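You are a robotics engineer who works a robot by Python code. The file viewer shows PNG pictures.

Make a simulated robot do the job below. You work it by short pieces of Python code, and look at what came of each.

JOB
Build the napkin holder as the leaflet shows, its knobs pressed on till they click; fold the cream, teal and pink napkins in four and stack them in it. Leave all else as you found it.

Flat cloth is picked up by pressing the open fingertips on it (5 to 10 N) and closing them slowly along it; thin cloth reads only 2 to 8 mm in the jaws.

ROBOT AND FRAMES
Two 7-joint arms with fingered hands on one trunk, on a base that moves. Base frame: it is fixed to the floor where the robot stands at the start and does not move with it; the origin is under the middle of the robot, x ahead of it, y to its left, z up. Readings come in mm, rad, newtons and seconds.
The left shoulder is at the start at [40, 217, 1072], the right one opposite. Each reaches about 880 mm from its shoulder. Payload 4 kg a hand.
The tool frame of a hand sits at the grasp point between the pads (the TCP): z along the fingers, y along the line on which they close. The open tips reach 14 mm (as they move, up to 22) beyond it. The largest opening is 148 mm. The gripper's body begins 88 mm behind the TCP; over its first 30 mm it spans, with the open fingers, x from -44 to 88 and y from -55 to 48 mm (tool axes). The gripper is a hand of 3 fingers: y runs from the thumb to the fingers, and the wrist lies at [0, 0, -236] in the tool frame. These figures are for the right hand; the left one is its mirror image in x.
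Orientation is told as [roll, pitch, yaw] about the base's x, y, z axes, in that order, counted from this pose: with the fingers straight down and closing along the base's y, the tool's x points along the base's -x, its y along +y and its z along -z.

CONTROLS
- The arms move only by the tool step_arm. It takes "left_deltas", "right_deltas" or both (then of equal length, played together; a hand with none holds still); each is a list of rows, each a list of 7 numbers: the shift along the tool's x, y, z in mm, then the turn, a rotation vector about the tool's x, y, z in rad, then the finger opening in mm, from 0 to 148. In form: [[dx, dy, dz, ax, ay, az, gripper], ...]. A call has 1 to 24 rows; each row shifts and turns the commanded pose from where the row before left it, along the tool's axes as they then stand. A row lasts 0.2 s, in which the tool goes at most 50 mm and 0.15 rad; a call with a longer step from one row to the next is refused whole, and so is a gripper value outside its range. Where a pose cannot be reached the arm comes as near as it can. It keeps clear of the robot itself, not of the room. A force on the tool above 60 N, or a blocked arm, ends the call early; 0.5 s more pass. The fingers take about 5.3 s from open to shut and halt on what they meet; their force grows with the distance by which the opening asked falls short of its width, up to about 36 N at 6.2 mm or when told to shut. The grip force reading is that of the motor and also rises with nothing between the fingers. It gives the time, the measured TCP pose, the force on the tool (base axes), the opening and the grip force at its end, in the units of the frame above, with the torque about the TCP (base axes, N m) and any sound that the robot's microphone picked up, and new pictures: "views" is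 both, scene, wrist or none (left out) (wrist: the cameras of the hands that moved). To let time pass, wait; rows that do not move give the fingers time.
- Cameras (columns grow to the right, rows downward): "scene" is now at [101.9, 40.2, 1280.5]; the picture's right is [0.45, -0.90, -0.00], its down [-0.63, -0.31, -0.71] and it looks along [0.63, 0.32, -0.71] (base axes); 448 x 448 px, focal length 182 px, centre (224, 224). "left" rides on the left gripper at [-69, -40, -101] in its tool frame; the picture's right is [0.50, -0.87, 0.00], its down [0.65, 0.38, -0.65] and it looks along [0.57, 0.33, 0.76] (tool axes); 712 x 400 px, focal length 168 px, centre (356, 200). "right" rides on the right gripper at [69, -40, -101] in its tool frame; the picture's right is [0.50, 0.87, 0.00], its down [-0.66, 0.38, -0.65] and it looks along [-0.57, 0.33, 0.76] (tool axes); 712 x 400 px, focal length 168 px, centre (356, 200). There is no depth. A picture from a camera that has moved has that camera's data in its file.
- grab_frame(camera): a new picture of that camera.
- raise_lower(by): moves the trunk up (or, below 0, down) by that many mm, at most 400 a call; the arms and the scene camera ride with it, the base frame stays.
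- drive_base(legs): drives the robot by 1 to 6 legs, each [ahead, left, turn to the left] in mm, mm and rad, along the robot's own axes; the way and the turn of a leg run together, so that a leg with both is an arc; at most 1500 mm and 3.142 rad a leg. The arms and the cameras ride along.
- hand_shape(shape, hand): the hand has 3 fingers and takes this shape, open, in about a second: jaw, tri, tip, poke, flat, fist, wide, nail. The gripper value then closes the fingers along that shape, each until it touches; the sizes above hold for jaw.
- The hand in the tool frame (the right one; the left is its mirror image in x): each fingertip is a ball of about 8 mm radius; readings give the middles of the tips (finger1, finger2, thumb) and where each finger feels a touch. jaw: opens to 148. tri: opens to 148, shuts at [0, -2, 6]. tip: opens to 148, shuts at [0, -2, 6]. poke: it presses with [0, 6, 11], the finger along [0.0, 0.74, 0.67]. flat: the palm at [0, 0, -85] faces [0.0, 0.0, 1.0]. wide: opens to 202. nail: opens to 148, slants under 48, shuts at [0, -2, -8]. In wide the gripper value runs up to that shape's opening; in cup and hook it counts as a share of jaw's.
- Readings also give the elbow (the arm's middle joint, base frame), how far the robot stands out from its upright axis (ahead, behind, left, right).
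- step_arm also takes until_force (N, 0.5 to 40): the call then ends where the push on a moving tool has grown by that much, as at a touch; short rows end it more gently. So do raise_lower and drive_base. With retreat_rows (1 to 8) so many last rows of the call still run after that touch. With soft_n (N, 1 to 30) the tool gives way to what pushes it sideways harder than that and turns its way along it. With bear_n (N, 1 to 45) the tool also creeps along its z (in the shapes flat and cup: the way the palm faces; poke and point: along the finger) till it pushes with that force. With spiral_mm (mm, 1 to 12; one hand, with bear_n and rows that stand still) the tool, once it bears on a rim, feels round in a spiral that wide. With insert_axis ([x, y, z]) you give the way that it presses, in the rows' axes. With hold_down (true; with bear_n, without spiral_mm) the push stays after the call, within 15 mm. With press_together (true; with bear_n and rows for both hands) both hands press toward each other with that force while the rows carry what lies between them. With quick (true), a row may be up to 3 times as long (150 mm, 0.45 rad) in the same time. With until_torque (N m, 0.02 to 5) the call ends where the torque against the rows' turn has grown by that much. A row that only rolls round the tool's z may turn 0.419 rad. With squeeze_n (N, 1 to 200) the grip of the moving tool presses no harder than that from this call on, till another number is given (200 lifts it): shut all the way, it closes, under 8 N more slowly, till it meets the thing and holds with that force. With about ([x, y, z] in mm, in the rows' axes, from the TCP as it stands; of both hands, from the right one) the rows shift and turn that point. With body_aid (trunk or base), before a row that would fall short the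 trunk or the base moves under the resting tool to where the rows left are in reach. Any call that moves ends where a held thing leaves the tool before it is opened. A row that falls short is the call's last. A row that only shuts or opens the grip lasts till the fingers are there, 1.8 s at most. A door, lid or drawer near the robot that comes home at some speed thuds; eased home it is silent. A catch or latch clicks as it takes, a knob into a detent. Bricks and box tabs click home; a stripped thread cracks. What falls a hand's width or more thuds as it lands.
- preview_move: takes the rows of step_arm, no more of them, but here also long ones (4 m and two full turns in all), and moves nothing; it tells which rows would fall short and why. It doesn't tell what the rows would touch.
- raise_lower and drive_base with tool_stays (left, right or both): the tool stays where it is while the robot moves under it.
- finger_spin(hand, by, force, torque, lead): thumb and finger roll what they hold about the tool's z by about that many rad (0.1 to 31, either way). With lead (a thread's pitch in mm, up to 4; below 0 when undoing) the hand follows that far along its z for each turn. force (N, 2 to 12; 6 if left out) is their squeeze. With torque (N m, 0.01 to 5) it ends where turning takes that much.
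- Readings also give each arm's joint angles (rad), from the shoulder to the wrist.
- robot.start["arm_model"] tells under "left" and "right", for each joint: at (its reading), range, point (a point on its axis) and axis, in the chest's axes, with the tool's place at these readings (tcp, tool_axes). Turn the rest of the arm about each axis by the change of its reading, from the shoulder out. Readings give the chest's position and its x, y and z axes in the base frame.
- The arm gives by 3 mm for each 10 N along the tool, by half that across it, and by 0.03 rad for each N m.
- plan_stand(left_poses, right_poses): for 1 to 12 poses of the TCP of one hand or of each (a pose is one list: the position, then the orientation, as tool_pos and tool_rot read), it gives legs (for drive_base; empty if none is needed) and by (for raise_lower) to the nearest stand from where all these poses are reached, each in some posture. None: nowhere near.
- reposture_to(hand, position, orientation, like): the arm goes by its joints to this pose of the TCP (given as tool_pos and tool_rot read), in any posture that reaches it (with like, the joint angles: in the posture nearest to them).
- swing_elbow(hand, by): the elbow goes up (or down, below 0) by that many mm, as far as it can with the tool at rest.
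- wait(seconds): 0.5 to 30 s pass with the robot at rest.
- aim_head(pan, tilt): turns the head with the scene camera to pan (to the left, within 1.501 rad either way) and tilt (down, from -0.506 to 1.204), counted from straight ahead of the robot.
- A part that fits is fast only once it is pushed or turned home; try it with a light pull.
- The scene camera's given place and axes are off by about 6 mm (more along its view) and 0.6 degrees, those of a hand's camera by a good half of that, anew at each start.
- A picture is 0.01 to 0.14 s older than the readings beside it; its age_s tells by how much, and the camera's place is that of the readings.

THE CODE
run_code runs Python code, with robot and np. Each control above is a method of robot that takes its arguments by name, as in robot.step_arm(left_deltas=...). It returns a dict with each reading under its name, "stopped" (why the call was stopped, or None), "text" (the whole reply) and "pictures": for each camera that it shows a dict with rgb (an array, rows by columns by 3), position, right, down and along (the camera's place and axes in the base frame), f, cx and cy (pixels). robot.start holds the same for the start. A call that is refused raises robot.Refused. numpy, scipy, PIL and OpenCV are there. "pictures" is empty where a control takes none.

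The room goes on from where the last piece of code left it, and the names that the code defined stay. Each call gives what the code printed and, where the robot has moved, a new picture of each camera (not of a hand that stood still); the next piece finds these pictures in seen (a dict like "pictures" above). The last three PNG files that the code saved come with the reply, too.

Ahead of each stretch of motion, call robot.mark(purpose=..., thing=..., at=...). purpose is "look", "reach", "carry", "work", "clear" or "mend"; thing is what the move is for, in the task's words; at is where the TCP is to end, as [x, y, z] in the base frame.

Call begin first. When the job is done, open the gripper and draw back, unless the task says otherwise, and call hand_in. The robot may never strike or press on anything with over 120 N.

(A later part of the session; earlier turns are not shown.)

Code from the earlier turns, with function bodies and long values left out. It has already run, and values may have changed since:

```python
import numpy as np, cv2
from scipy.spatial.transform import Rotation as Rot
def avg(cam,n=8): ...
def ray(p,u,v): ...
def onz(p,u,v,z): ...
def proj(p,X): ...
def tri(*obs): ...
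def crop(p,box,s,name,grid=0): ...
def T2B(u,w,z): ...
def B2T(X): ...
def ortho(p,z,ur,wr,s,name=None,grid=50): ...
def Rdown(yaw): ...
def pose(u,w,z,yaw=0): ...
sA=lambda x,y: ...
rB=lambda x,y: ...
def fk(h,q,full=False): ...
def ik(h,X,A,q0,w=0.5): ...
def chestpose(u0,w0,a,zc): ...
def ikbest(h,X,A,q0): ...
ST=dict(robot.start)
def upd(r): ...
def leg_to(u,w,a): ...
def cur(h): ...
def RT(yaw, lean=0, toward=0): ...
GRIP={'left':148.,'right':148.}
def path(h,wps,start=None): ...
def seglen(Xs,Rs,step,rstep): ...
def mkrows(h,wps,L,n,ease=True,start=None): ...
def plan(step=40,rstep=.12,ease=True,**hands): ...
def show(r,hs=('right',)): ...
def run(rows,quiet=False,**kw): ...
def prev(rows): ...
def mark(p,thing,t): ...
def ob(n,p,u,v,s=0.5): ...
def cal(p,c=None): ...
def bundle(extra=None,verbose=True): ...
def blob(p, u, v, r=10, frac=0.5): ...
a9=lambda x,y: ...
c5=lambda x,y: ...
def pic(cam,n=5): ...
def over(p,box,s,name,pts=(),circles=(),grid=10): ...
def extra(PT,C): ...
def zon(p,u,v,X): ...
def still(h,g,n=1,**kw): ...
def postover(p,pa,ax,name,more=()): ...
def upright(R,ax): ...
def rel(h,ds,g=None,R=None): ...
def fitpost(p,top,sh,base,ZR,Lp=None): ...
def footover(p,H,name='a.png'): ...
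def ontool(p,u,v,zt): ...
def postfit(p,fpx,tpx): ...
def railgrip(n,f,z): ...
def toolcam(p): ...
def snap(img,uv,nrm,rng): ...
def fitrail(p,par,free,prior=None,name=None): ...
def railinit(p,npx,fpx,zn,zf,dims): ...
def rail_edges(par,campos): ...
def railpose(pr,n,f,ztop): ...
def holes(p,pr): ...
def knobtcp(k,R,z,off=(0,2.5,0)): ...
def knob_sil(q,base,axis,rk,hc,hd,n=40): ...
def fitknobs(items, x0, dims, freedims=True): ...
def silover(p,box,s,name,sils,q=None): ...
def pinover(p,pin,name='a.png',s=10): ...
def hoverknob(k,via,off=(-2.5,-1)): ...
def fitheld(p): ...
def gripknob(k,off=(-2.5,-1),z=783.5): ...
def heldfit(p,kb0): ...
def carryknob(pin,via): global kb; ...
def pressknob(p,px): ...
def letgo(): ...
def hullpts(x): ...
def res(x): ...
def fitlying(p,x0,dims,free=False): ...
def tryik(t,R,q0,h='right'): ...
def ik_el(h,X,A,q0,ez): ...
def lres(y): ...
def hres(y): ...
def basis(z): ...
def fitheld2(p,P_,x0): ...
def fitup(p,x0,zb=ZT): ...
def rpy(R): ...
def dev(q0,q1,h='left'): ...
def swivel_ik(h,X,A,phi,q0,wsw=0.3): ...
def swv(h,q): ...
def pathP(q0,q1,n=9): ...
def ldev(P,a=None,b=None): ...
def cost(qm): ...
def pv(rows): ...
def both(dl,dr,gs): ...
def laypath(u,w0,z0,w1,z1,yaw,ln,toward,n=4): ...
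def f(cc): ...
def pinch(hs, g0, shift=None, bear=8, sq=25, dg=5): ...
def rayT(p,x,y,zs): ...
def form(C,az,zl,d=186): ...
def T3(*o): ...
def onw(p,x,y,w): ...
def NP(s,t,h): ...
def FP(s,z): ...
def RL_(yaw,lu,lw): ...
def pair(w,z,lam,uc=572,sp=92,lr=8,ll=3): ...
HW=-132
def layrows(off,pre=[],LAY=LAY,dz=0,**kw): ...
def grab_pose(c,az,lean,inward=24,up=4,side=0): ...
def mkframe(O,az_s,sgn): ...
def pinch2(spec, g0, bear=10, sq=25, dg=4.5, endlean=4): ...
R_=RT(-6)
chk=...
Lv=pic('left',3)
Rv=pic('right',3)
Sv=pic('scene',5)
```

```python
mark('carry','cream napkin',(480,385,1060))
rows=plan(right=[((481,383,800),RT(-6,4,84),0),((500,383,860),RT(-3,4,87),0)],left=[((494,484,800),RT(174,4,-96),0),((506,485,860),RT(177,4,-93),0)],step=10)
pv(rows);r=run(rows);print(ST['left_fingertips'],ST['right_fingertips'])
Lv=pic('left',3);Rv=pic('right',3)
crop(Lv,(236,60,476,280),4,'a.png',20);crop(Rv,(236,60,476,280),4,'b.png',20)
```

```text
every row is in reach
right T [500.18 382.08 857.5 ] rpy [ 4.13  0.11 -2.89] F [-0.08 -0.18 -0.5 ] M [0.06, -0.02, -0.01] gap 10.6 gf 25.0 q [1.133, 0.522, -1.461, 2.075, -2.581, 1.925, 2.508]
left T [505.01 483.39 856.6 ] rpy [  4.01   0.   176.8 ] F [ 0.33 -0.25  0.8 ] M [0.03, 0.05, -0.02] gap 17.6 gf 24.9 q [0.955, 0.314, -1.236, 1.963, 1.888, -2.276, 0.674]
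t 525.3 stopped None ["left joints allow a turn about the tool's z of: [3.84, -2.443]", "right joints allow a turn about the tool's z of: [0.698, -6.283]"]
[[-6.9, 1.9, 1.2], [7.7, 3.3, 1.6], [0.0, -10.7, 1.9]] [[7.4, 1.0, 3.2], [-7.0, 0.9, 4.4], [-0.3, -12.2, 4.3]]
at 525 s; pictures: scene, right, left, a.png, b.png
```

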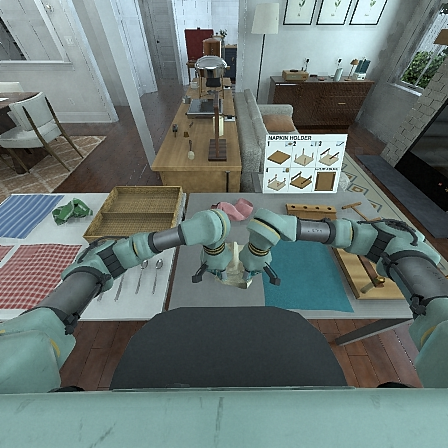

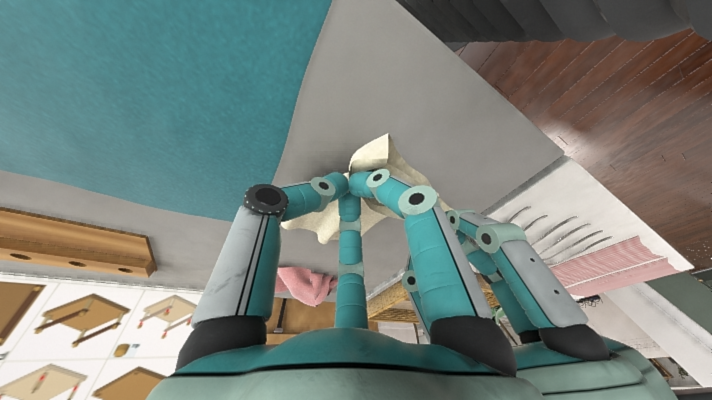

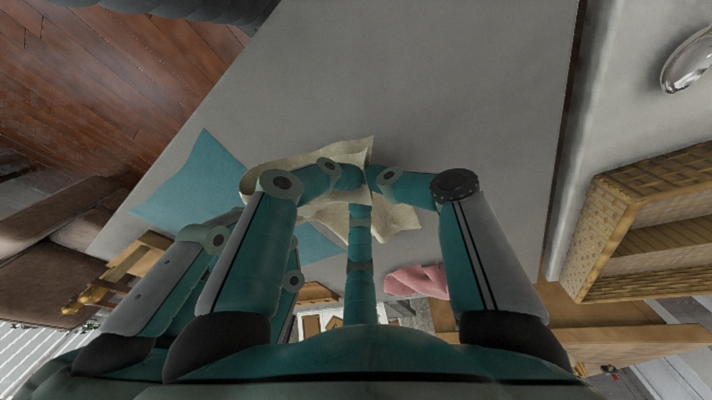

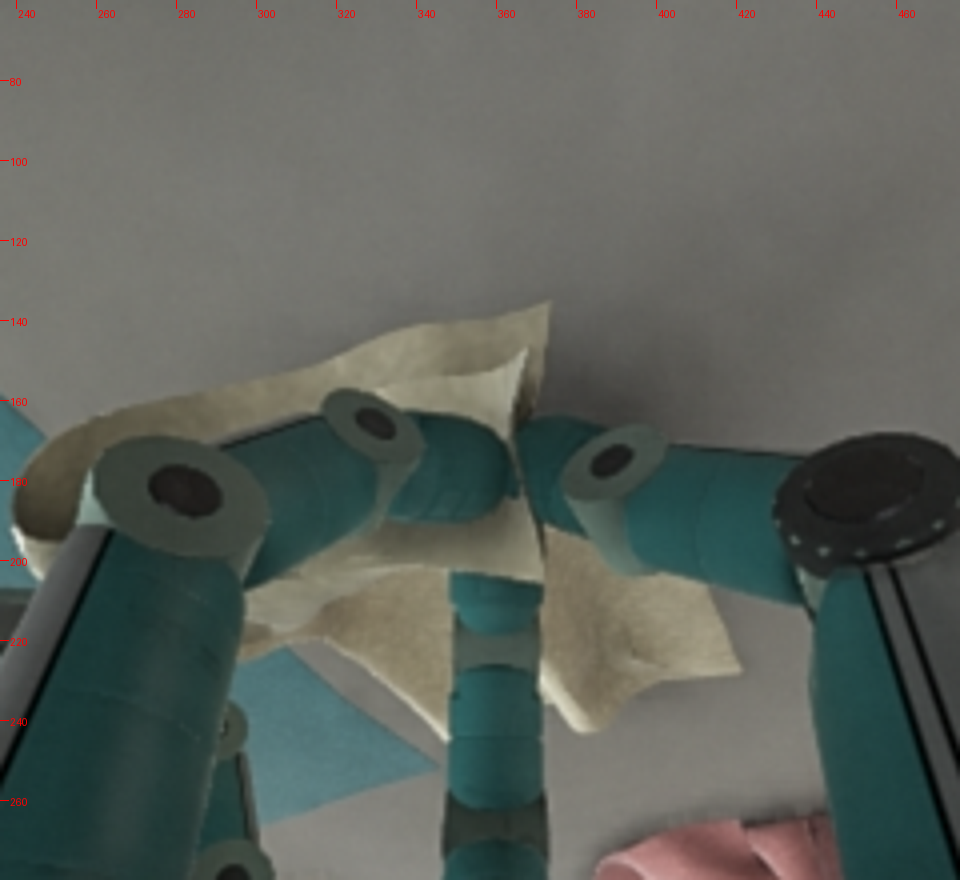

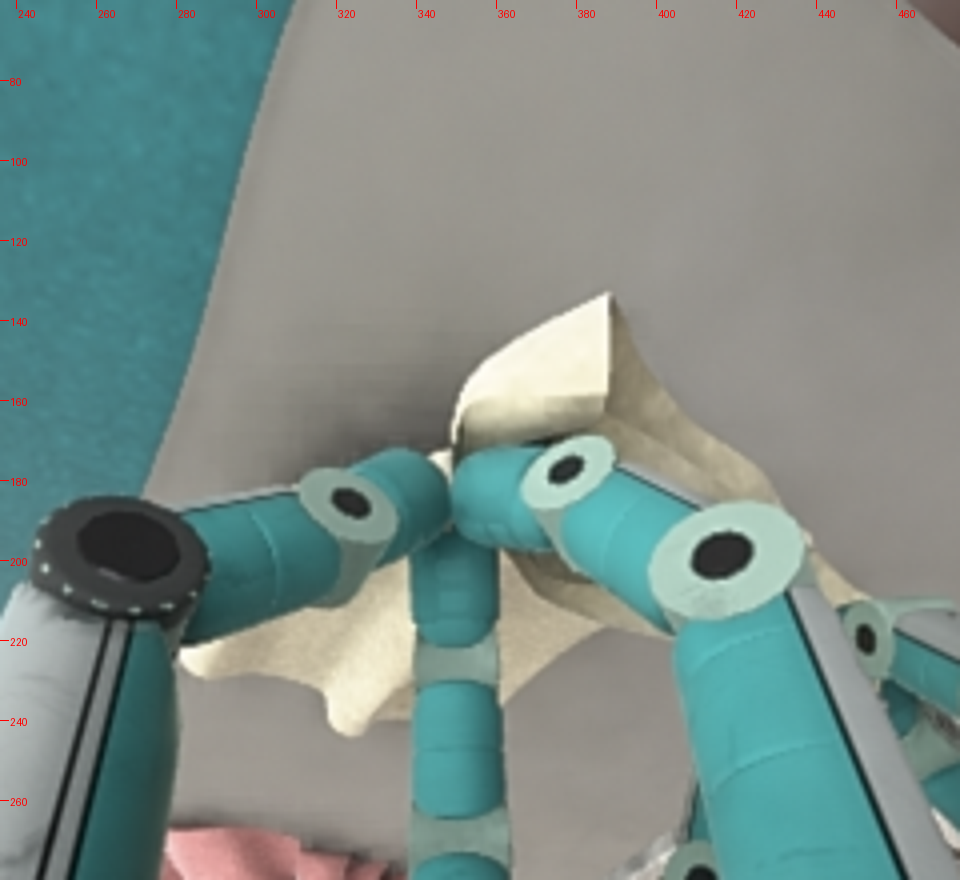

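```python
rows=plan(right=[((540,383,950),RT(0,4,90),0),((545,383,1050),RT(0,4,90),0)],left=[((540,486,950),RT(180,4,-90),0),((545,486,1050),RT(180,4,-90),0)],step=16)
pv(rows);r=run(rows)
Lw_=pic('left',3);Rw_=pic('right',3);Sw=pic('scene',5)
crop(Lw_,(216,60,456,280),4,'a.png',20);crop(Rw_,(256,60,496,280),4,'b.png',20);crop(Sw,(190,200,290,300),9,'c.png',10)
```

```text
every row is in reach
right T [ 544.17  383.53 1049.7 ] rpy [ 3.9  -0.11 -0.08] F [-0.28 -0.64 -0.8 ] M [0.14, 0.01, 0.0] gap 10.6 gf 25.3 q [1.536, 0.485, -1.307, 1.974, -2.258, 2.168, 2.302]
left T [ 544.25  486.68 1050.1 ] rpy [  4.01  -0.23 179.9 ] F [-0.27 -0.87  0.6 ] M [0.15, 0.01, 0.0] gap 17.6 gf 24.7 q [1.484, 0.321, -1.243, 1.892, 2.414, -2.281, 0.822]
t 528.6 stopped None ["left joints allow a turn about the tool's z of: [4.189, -3.491]", "right joints allow a turn about the tool's z of: [1.047, -5.411]"]
at 529 s; pictures: scene, right, left, a.png, b.png, c.png
```

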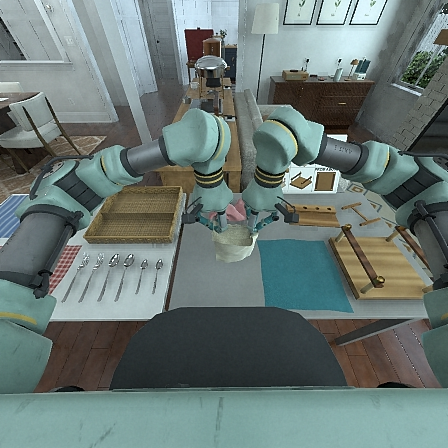

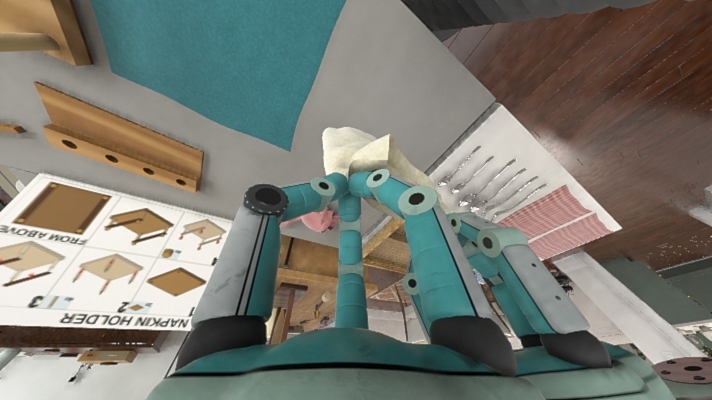

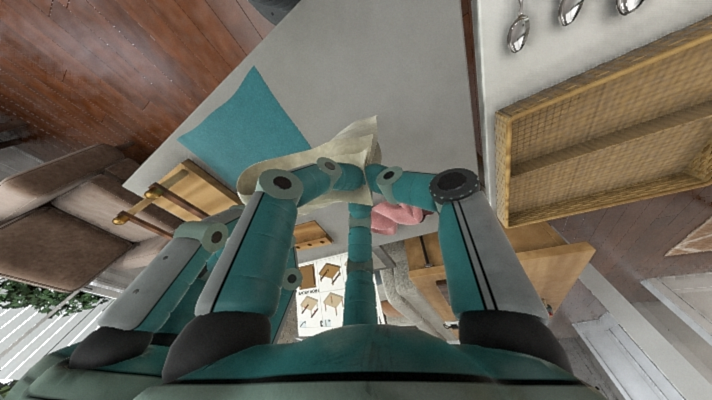

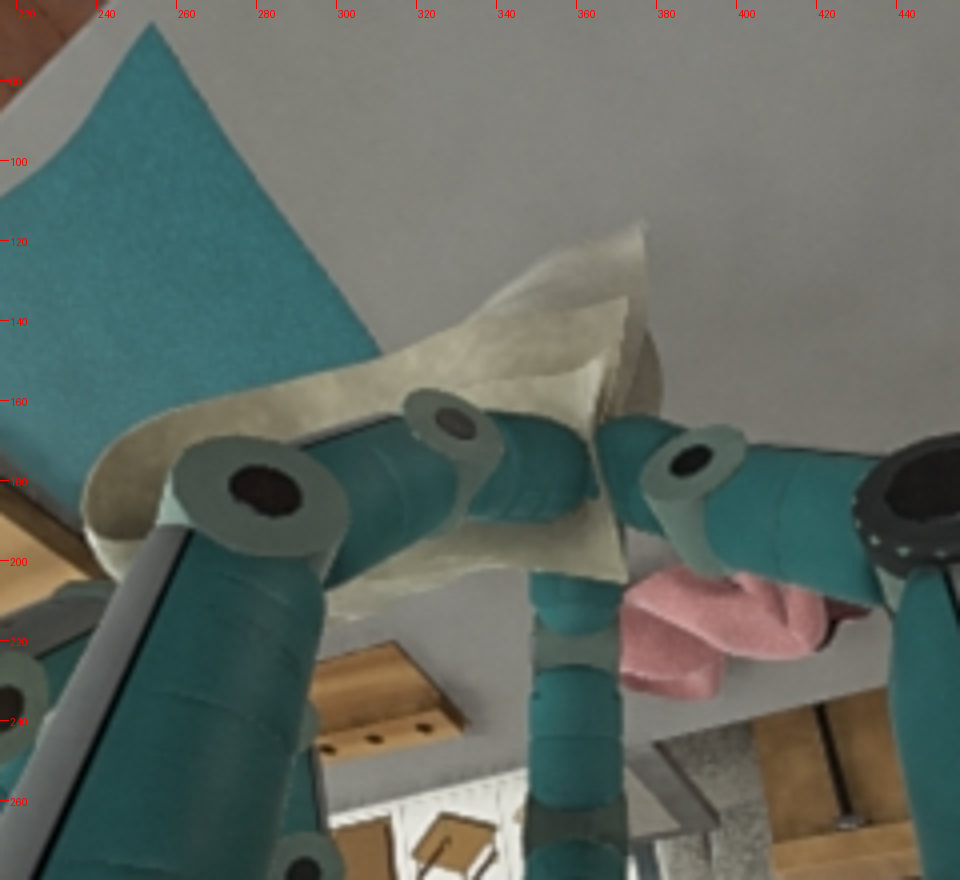

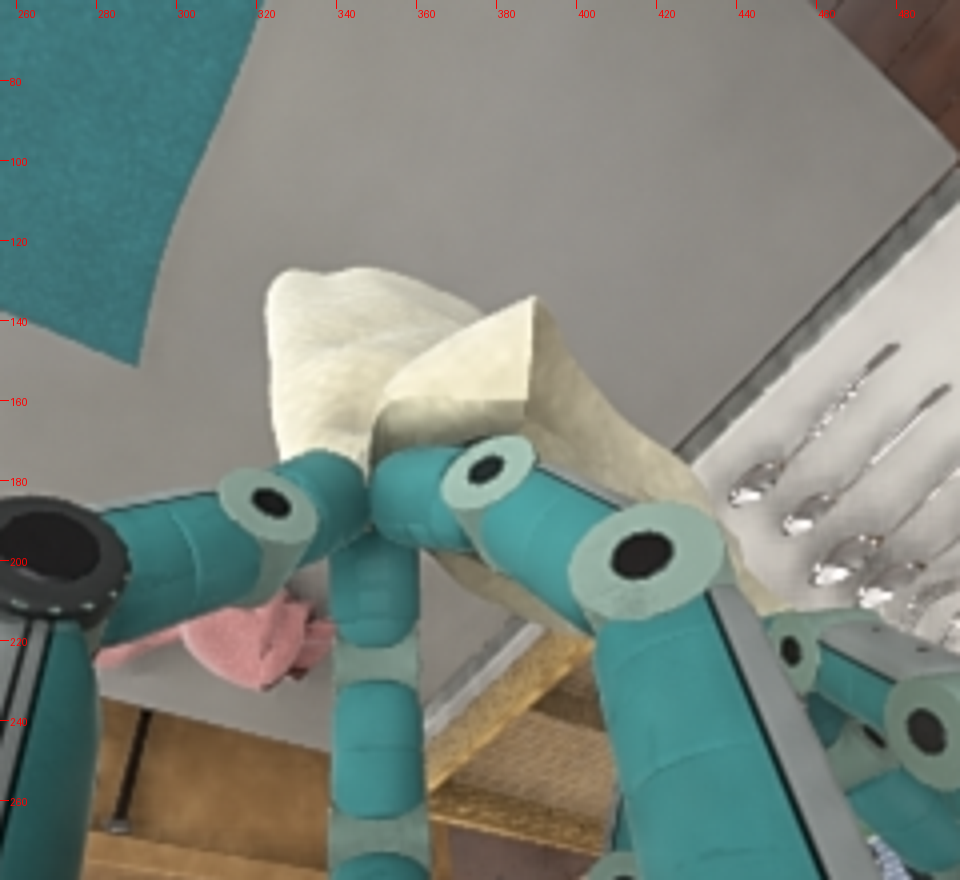

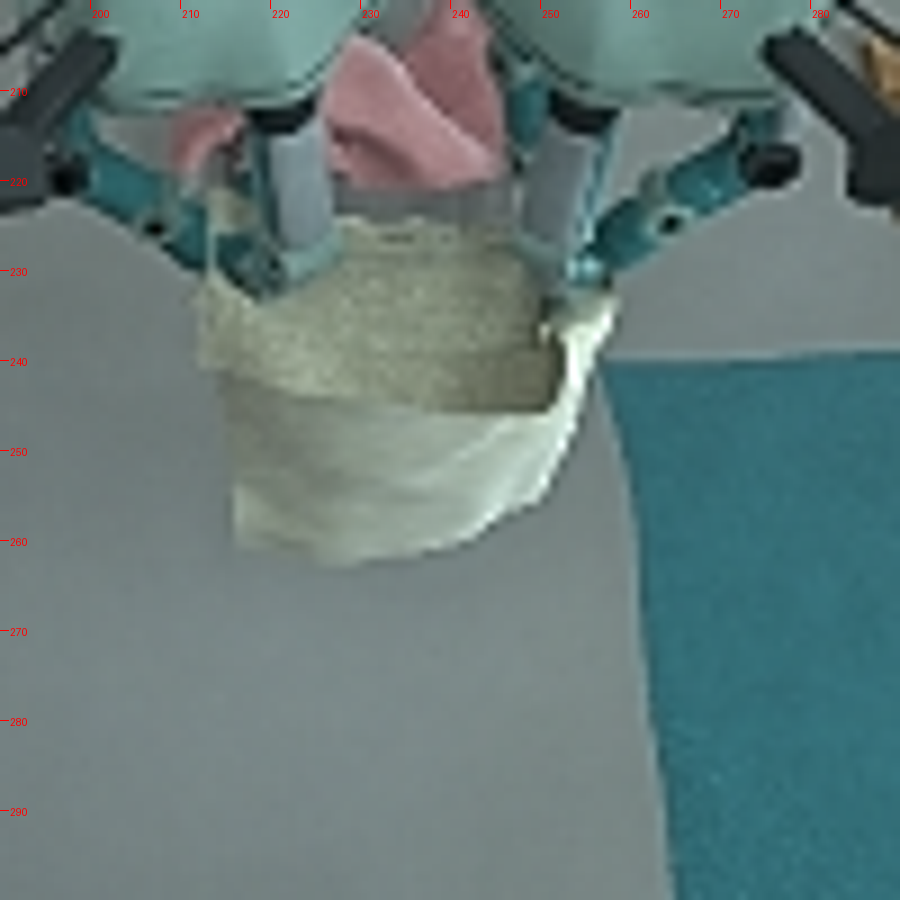

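```python
print('low corner',T3((Sw,216,261),(Lw_,377.5,115)));print('spine end',T3((Sw,250,255),(Rw_,326,128)),T3((Sw,241,260),(Rw_,345,127)))
print('flap corner',T3((Sw,212,241),(Lw_,372.5,134)),'flap spine',T3((Sw,250.5,246),(Rw_,390,134)))
```

```text
low corner (array([570., 495., 823.]), [0.4, 0.4])
spine end (array([593., 365., 825.]), [0.5, 0.5]) (array([581., 398., 808.]), [1.6, 1.6])
flap corner (array([536., 500., 997.]), [0.5, 0.5]) flap spine (array([ 502.,  393., 1018.]), [0.3, 0.3])
at 529 s; pictures: none, as the robot has not moved
```

```python
def form2(uc,wc,z,ang,sp=103,ln=4,lam=0,lt=90):
    # ang=0: side by side (right hand on the right); ang=90: right hand far
    a=np.radians(ang);d=np.array([np.sin(a),-np.cos(a)]);c=np.array([uc,wc]);l=lam*np.array([np.cos(np.radians(lt)),np.sin(np.radians(lt))])
    return (tuple(np.r_[c+d*sp/2,z]),RL_(ang,*(-d*ln+l)),0),(tuple(np.r_[c-d*sp/2,z]),RL_(180+ang,*(d*ln+l)),0)
def rows2(P,**kw): return plan(right=[p[0] for p in P],left=[p[1] for p in P],**kw)
wb=-130;off=463-wb
turn=[form2(553,465,1070,30),form2(563,495,1090,60),form2(572,HW+off+60,1105,90)]
lay=[(40,1060,0),(30,1028,8),(0,1005,10),(-50,960,12),(-102,897,15)]
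pv(rows2(turn+[form2(572,HW+off+l,z,90,lam=lam) for l,z,lam in lay],step=30))
mark('carry','cream napkin',(623,HW-102,897))
r=run(rows2(turn,step=14,rstep=.09))
if not r['stopped']:
    r=upd(robot.drive_base(legs=[leg_to(105,wb,0)]));show(r,('left','right'))
    r=upd(robot.wait(seconds=1.0))
Lx=pic('left',3);Rx=pic('right',3);Sx=pic('scene',5)
crop(Sx,(160,170,290,310),7,'c.png',10)
```

```text
every row is in reach
right T [ 622.56  519.59 1105.  ] rpy [ 3.78  0.23 89.99] F [ 0.42 -0.29 -0.2 ] M [0.03, 0.09, -0.02] gap 10.6 gf 24.6 q [1.836, 0.009, -1.604, 1.203, -1.943, 2.046, 0.511]
left T [ 520.62  520.22 1104.7 ] rpy [  4.18  -0.11 -89.92] F [-0.05 -0.63  0.5 ] M [0.1, 0.02, -0.02] gap 17.0 gf 24.9 q [1.923, 0.414, -1.592, 2.021, 2.431, -1.869, 2.204]
t 534.2 stopped None ["left joints allow a turn about the tool's z of: [5.76, -1.745]", "right joints allow a turn about the tool's z of: [2.967, -3.491]"]
left T [ 516.85  -67.63 1104.6 ] rpy [  4.18  -0.23 -89.4 ] F [-0.18 -1.67  2.  ] M [0.29, 0.1, 0.0] gap 17.0 gf 24.7 q [1.923, 0.414, -1.593, 2.021, 2.431, -1.869, 2.204]
right T [ 618.6   -67.42 1104.9 ] rpy [ 3.78  0.29 90.5 ] F [ 0.21 -0.53  0.6 ] M [0.11, 0.06, -0.02] gap 10.6 gf 25.0 q [1.836, 0.009, -1.604, 1.203, -1.943, 2.046, 0.511]
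t 537.9 stopped None []
at 539 s; pictures: scene, right, left, c.png
```

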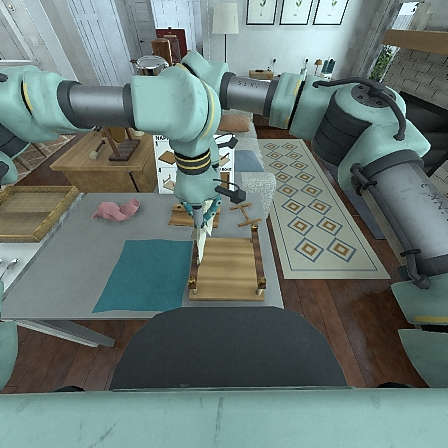

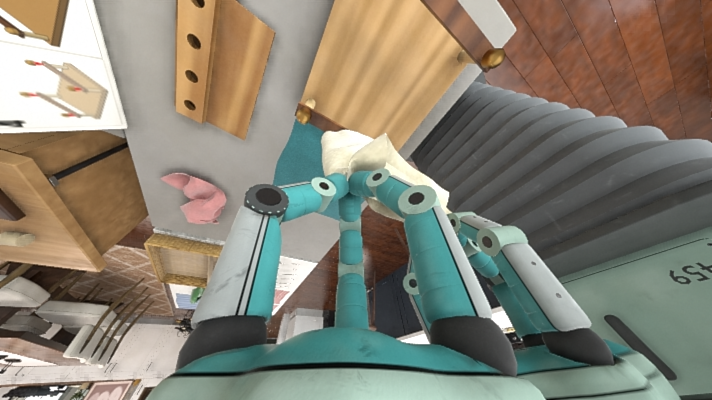

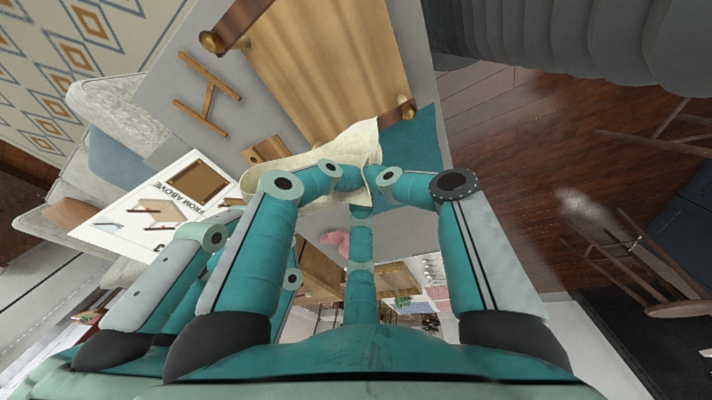

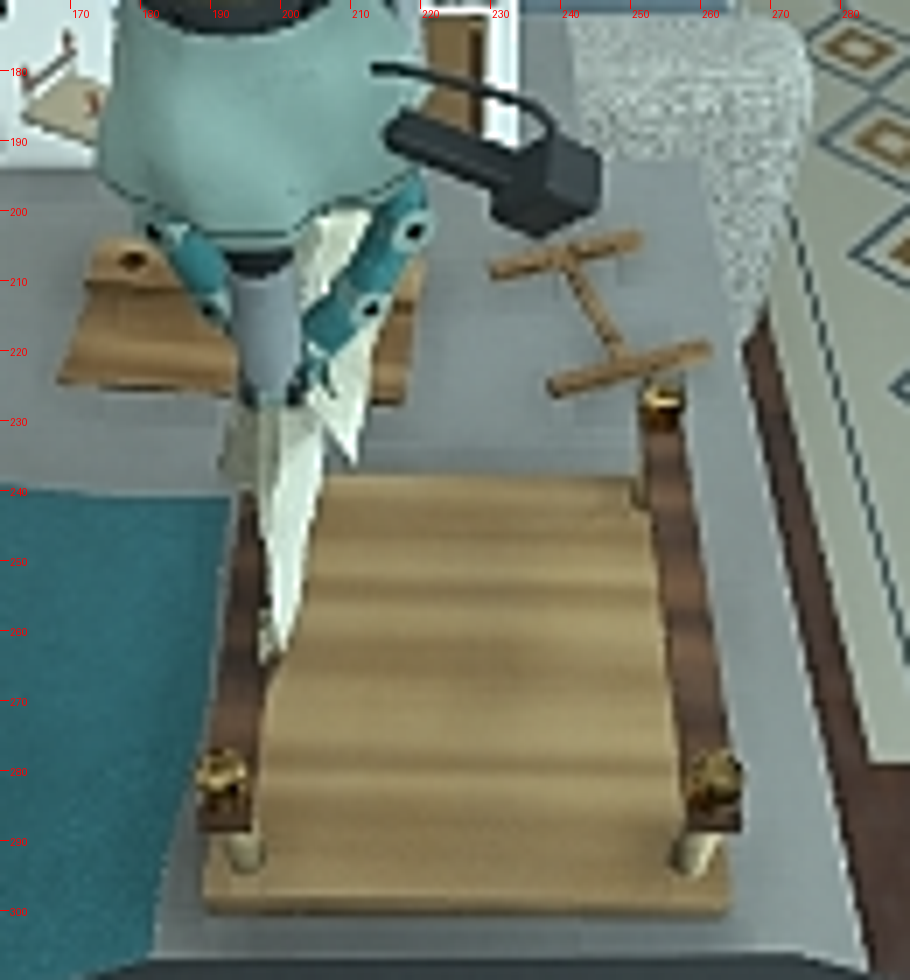

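```python
lay=[(36,1085,0),(32,1035,0),(18,1015,0),(-15,990,0),(-55,957,-12),(-84,926,-26)]
rows=rows2([form2(574,HW+l,z,90,lam=lam) for l,z,lam in lay],step=14,rstep=.07)
t=robot.preview_move(**rows)['text'];print(len(rows['left_deltas']),t)
if t.startswith('every row'): r=run(rows)
Lx=pic('left',3);Rx=pic('right',3);Sx=pic('scene',5)
crop(Sx,(170,200,290,310),8,'c.png',10)
```

```text
18 every row is in reach
left fingertips at the last pose, as now bent (base frame): [[569.0, 5.0, 928.0], [565.0, 18.0, 921.0], [557.0, 5.0, 924.0]]
right fingertips at the last pose, as now bent (base frame): [[663.0, 42.0, 926.0], [657.0, 54.0, 920.0], [670.0, 53.0, 923.0]]
right T [ 625.18 -215.62  926.  ] rpy [ 4.07 26.07 91.02] F [-0.36 -0.83  2.6 ] M [0.34, 0.06, 0.02] gap 10.6 gf 24.7 q [1.649, 0.077, -1.993, 1.332, -2.152, 2.007, 0.555]
left T [ 522.91 -216.04  926.4 ] rpy [  4.41 -26.01 -91.01] F [-0.78 -0.54  1.4 ] M [0.22, -0.02, 0.02] gap 16.6 gf 24.7 q [1.264, 0.29, -1.475, 1.955, 1.614, -1.466, 2.068]
t 544.3 stopped None ["left joints allow a turn about the tool's z of: [5.061, -0.873]", "right joints allow a turn about the tool's z of: [2.793, -3.665]"]
at 546 s; pictures: scene, right, left, c.png
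```

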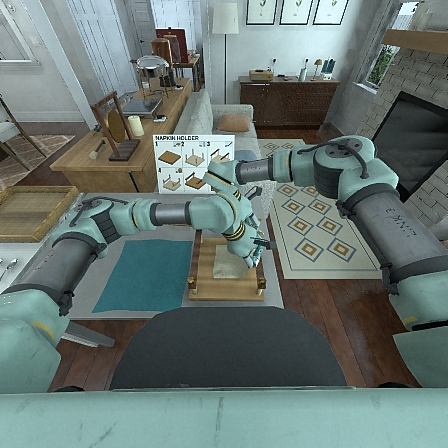

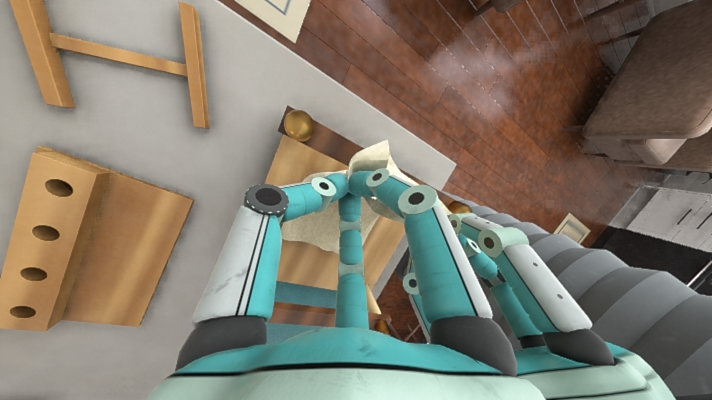

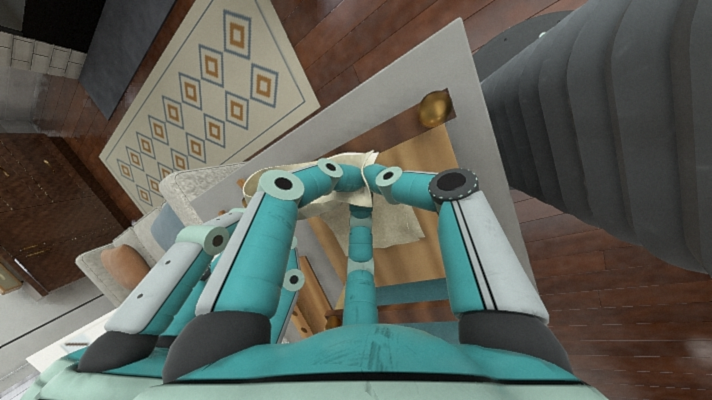

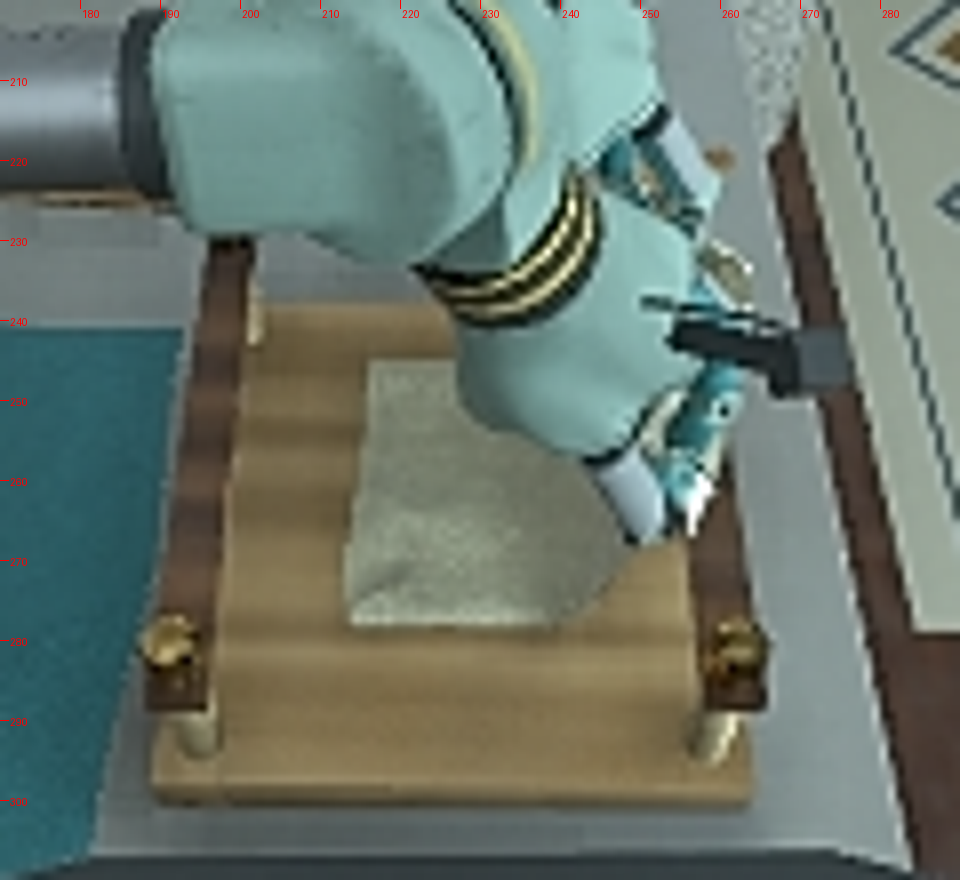

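```python
ps=pic('scene');pl=pic('left');pr=pic('right')
crop(ps,(130,120,330,320),5,'s.png',20)
crop(pl,(0,0,712,400),2,'l.png',50)
crop(pr,(0,0,712,400),2,'r.png',50)
for h in ['left','right']: print(h,B2T(cur(h)[0]),ST[h+'_finger_gap'],ST[h+'_contact_force'])
```

```text
left [ 522.91 -216.04  926.4 ] 16.6 [-0.5, -0.8, 1.4]
right [ 625.18 -215.62  926.  ] 10.6 [0.0, -0.9, 2.6]
at 546 s; pictures: s.png, l.png, r.png
```

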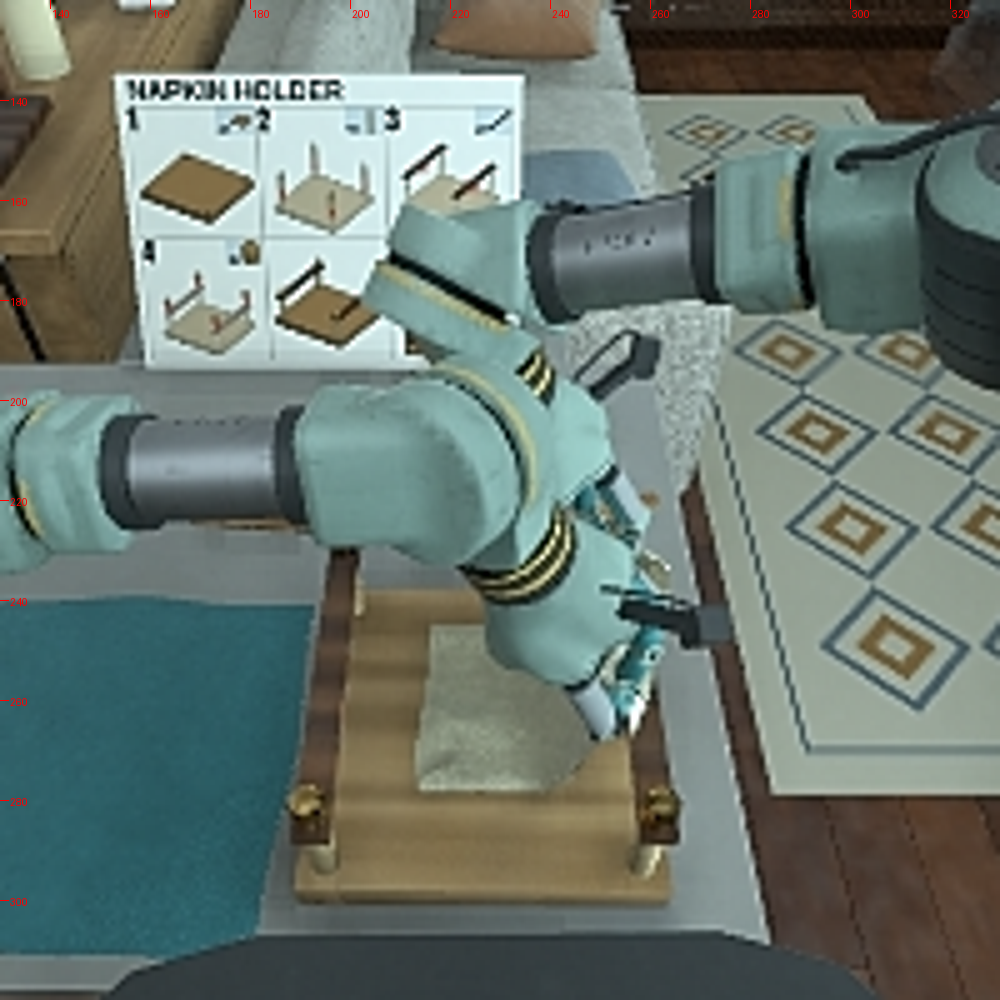

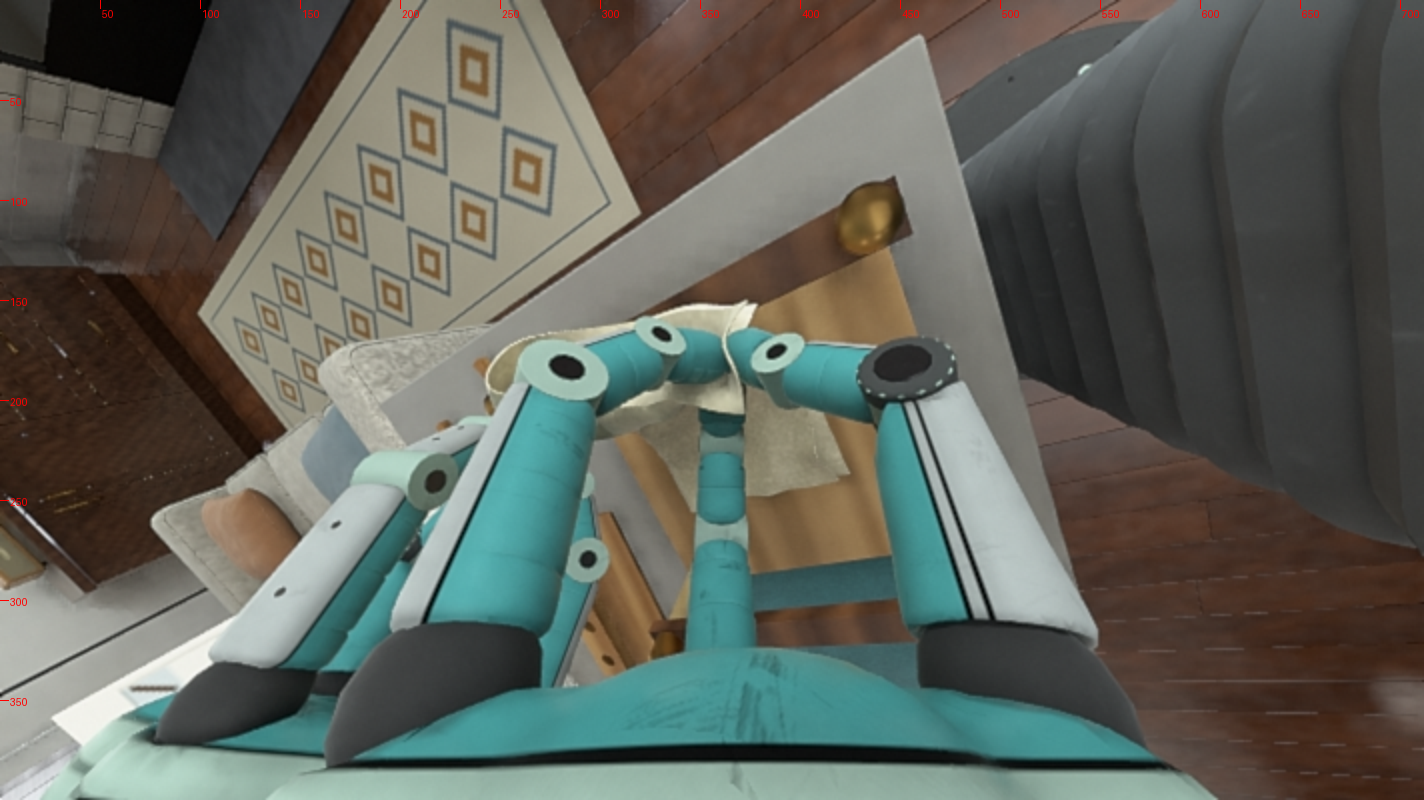

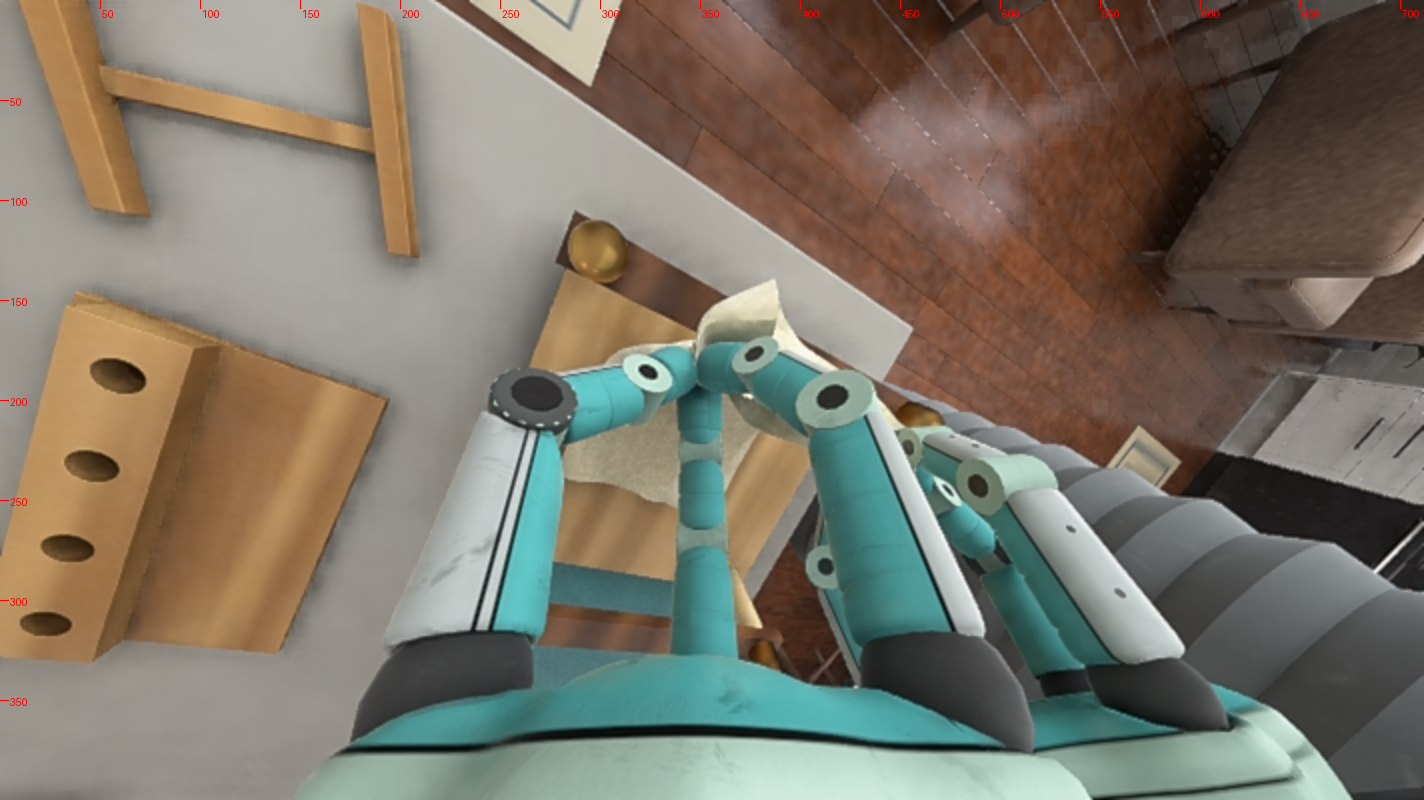

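```python
crop(ps,(235,215,285,285),14,'s.png',10)
crop(pl,(230,130,430,260),7,'l.png',10)
crop(pr,(270,120,470,260),7,'r.png',10)
```

```text
at 546 s; pictures: s.png, l.png, r.png
```

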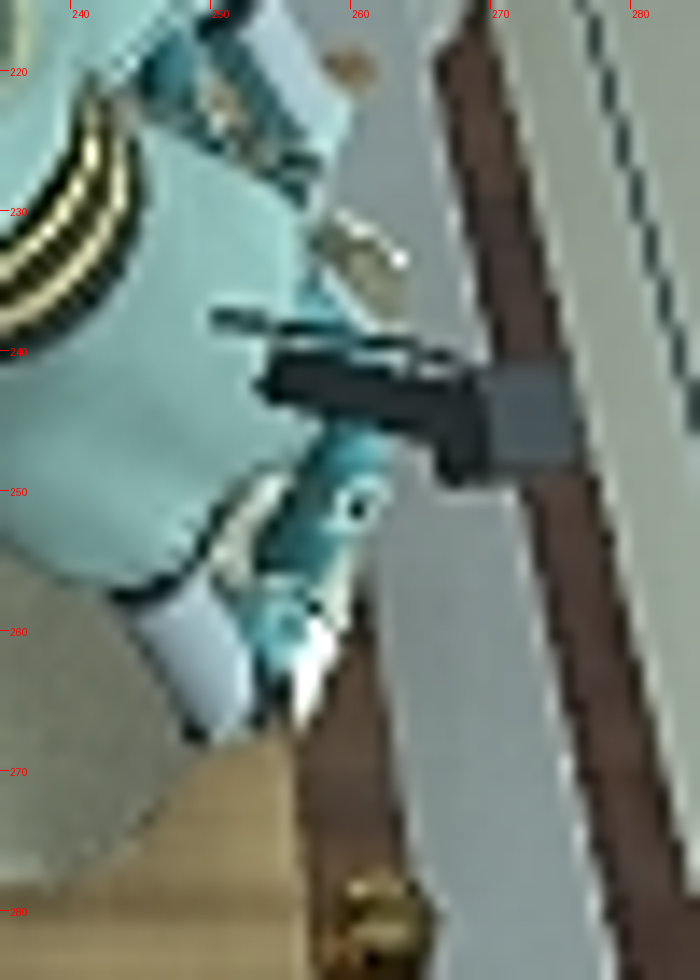

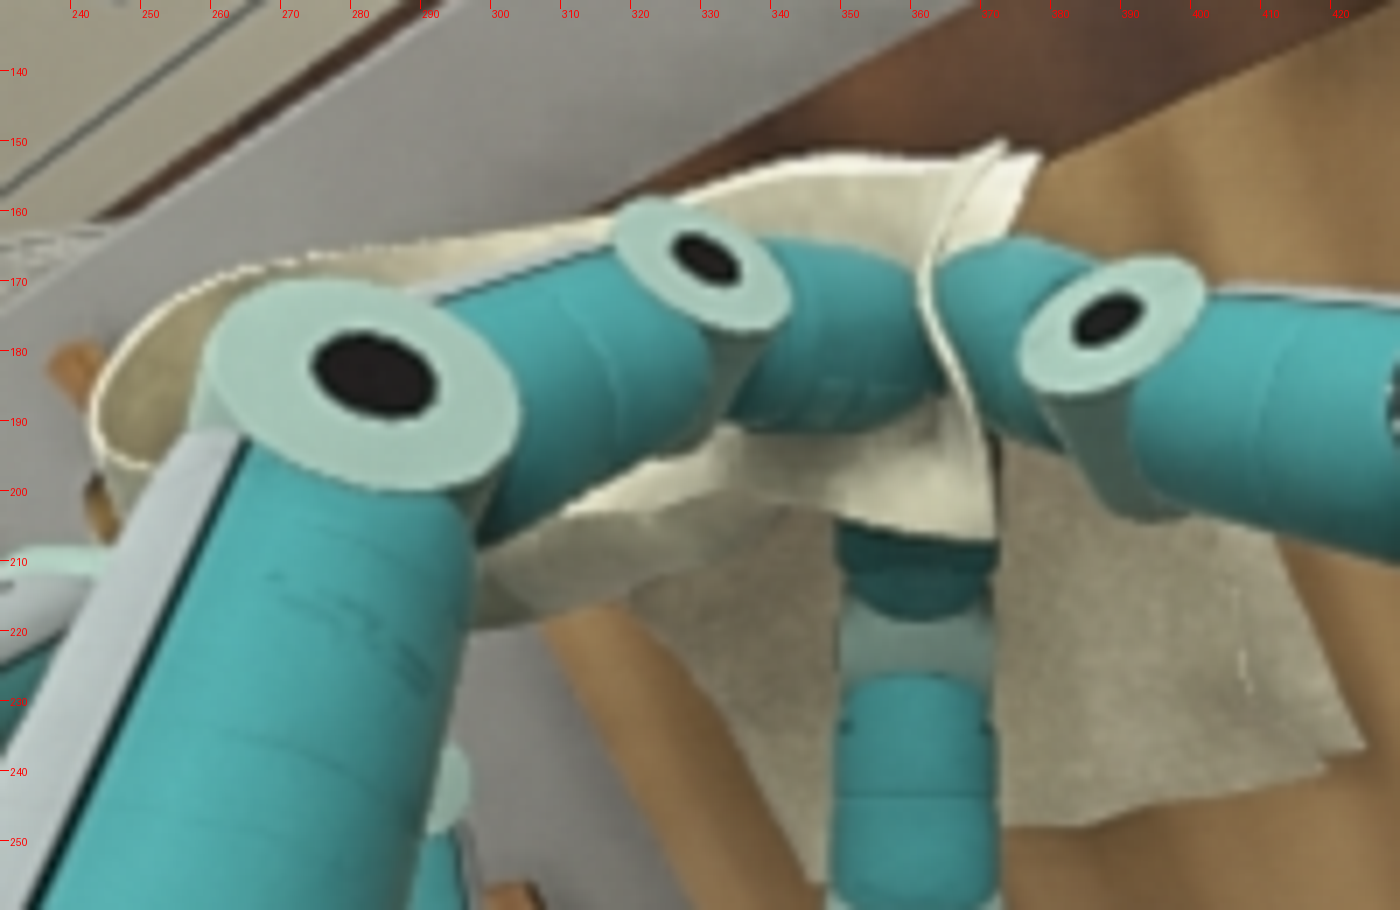

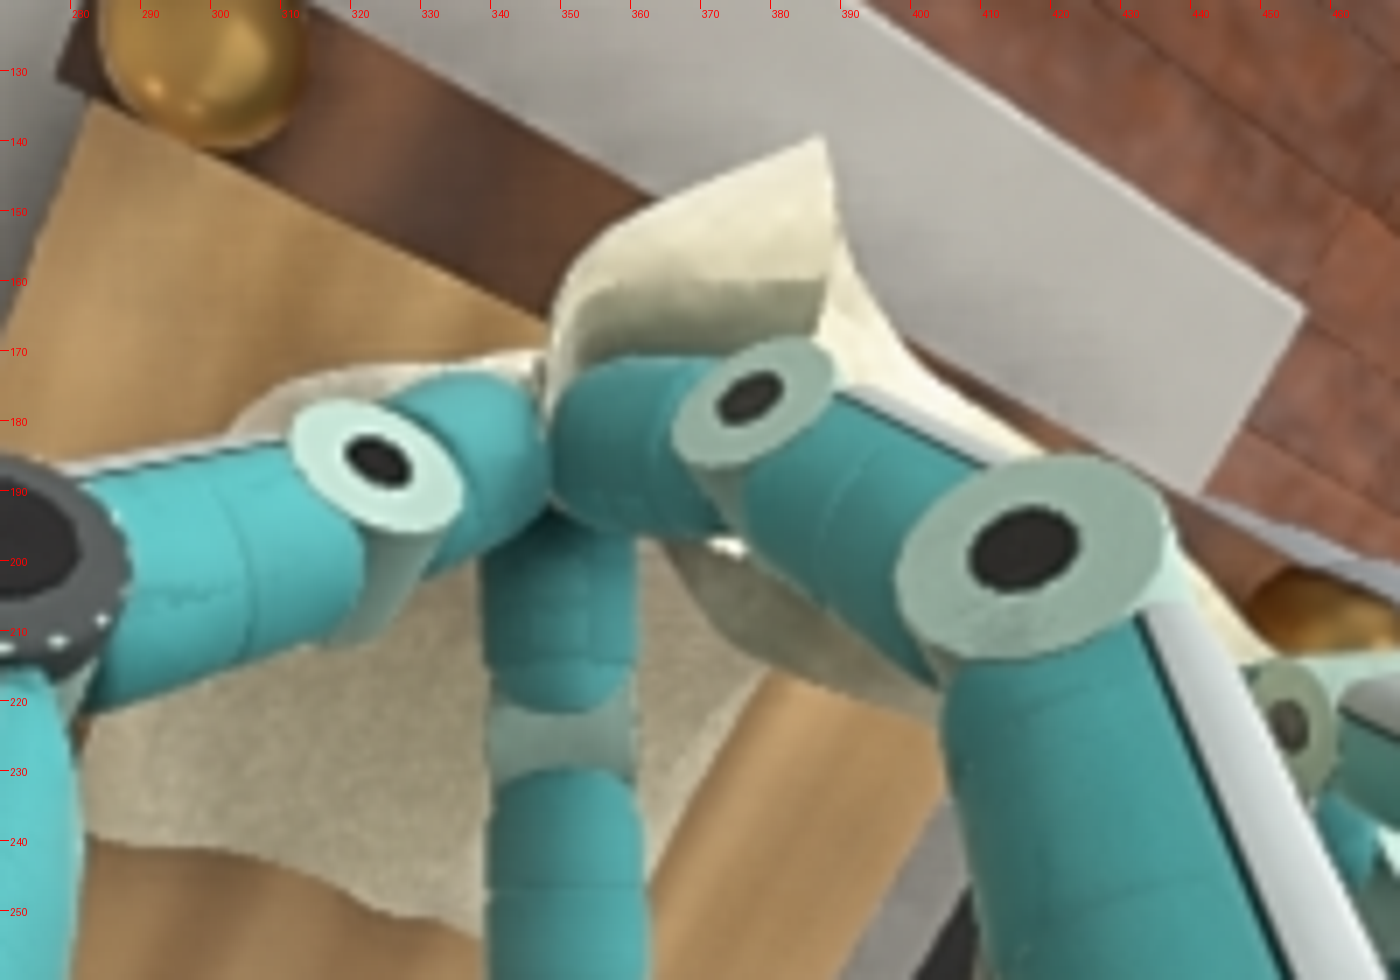

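```python
print(T3((pl,376,151),(ps,256.6,266.5)))
print(T3((pr,387.5,139.5),(ps,264,233.5)))
print(T3((pl,244,190),(pr,387.5,139.5)))
print(T3((pl,325,158),(ps,260,256)))
print(rayT(pl,376,151,[869,880,890,900]))
print(rayT(pr,387.5,139.5,[869,880,890,900,910,920]))
print(rayT(pl,425,236,[793,797]),rayT(pl,419,240,[793]),rayT(pr,282,239,[793]))
ortho(cal(ps),794,(420,720),(-290,20),3,'o.png')
```

```text
(array([ 513., -232.,  877.]), [0.1, 0.1])
(array([ 618., -264.,  921.]), [1.8, 1.8])
(array([ 622., -256.,  930.]), [4.0, 4.0])
(array([ 583., -257.,  833.]), [3.3, 3.3])
[array([ 514., -233.,  869.]), array([ 512., -232.,  880.]), array([ 511., -232.,  890.]), array([ 509., -232.,  900.])]
[array([ 595., -273.,  869.]), array([ 600., -271.,  880.]), array([ 604., -269.,  890.]), array([ 609., -267.,  900.]), array([ 613., -264.,  910.]), array([ 617., -262.,  920.])]
[array([512., -87., 793.]), array([511., -90., 797.])] [array([522., -83., 793.])] [array([648., -83., 793.])]
at 546 s; pictures: o.png
```

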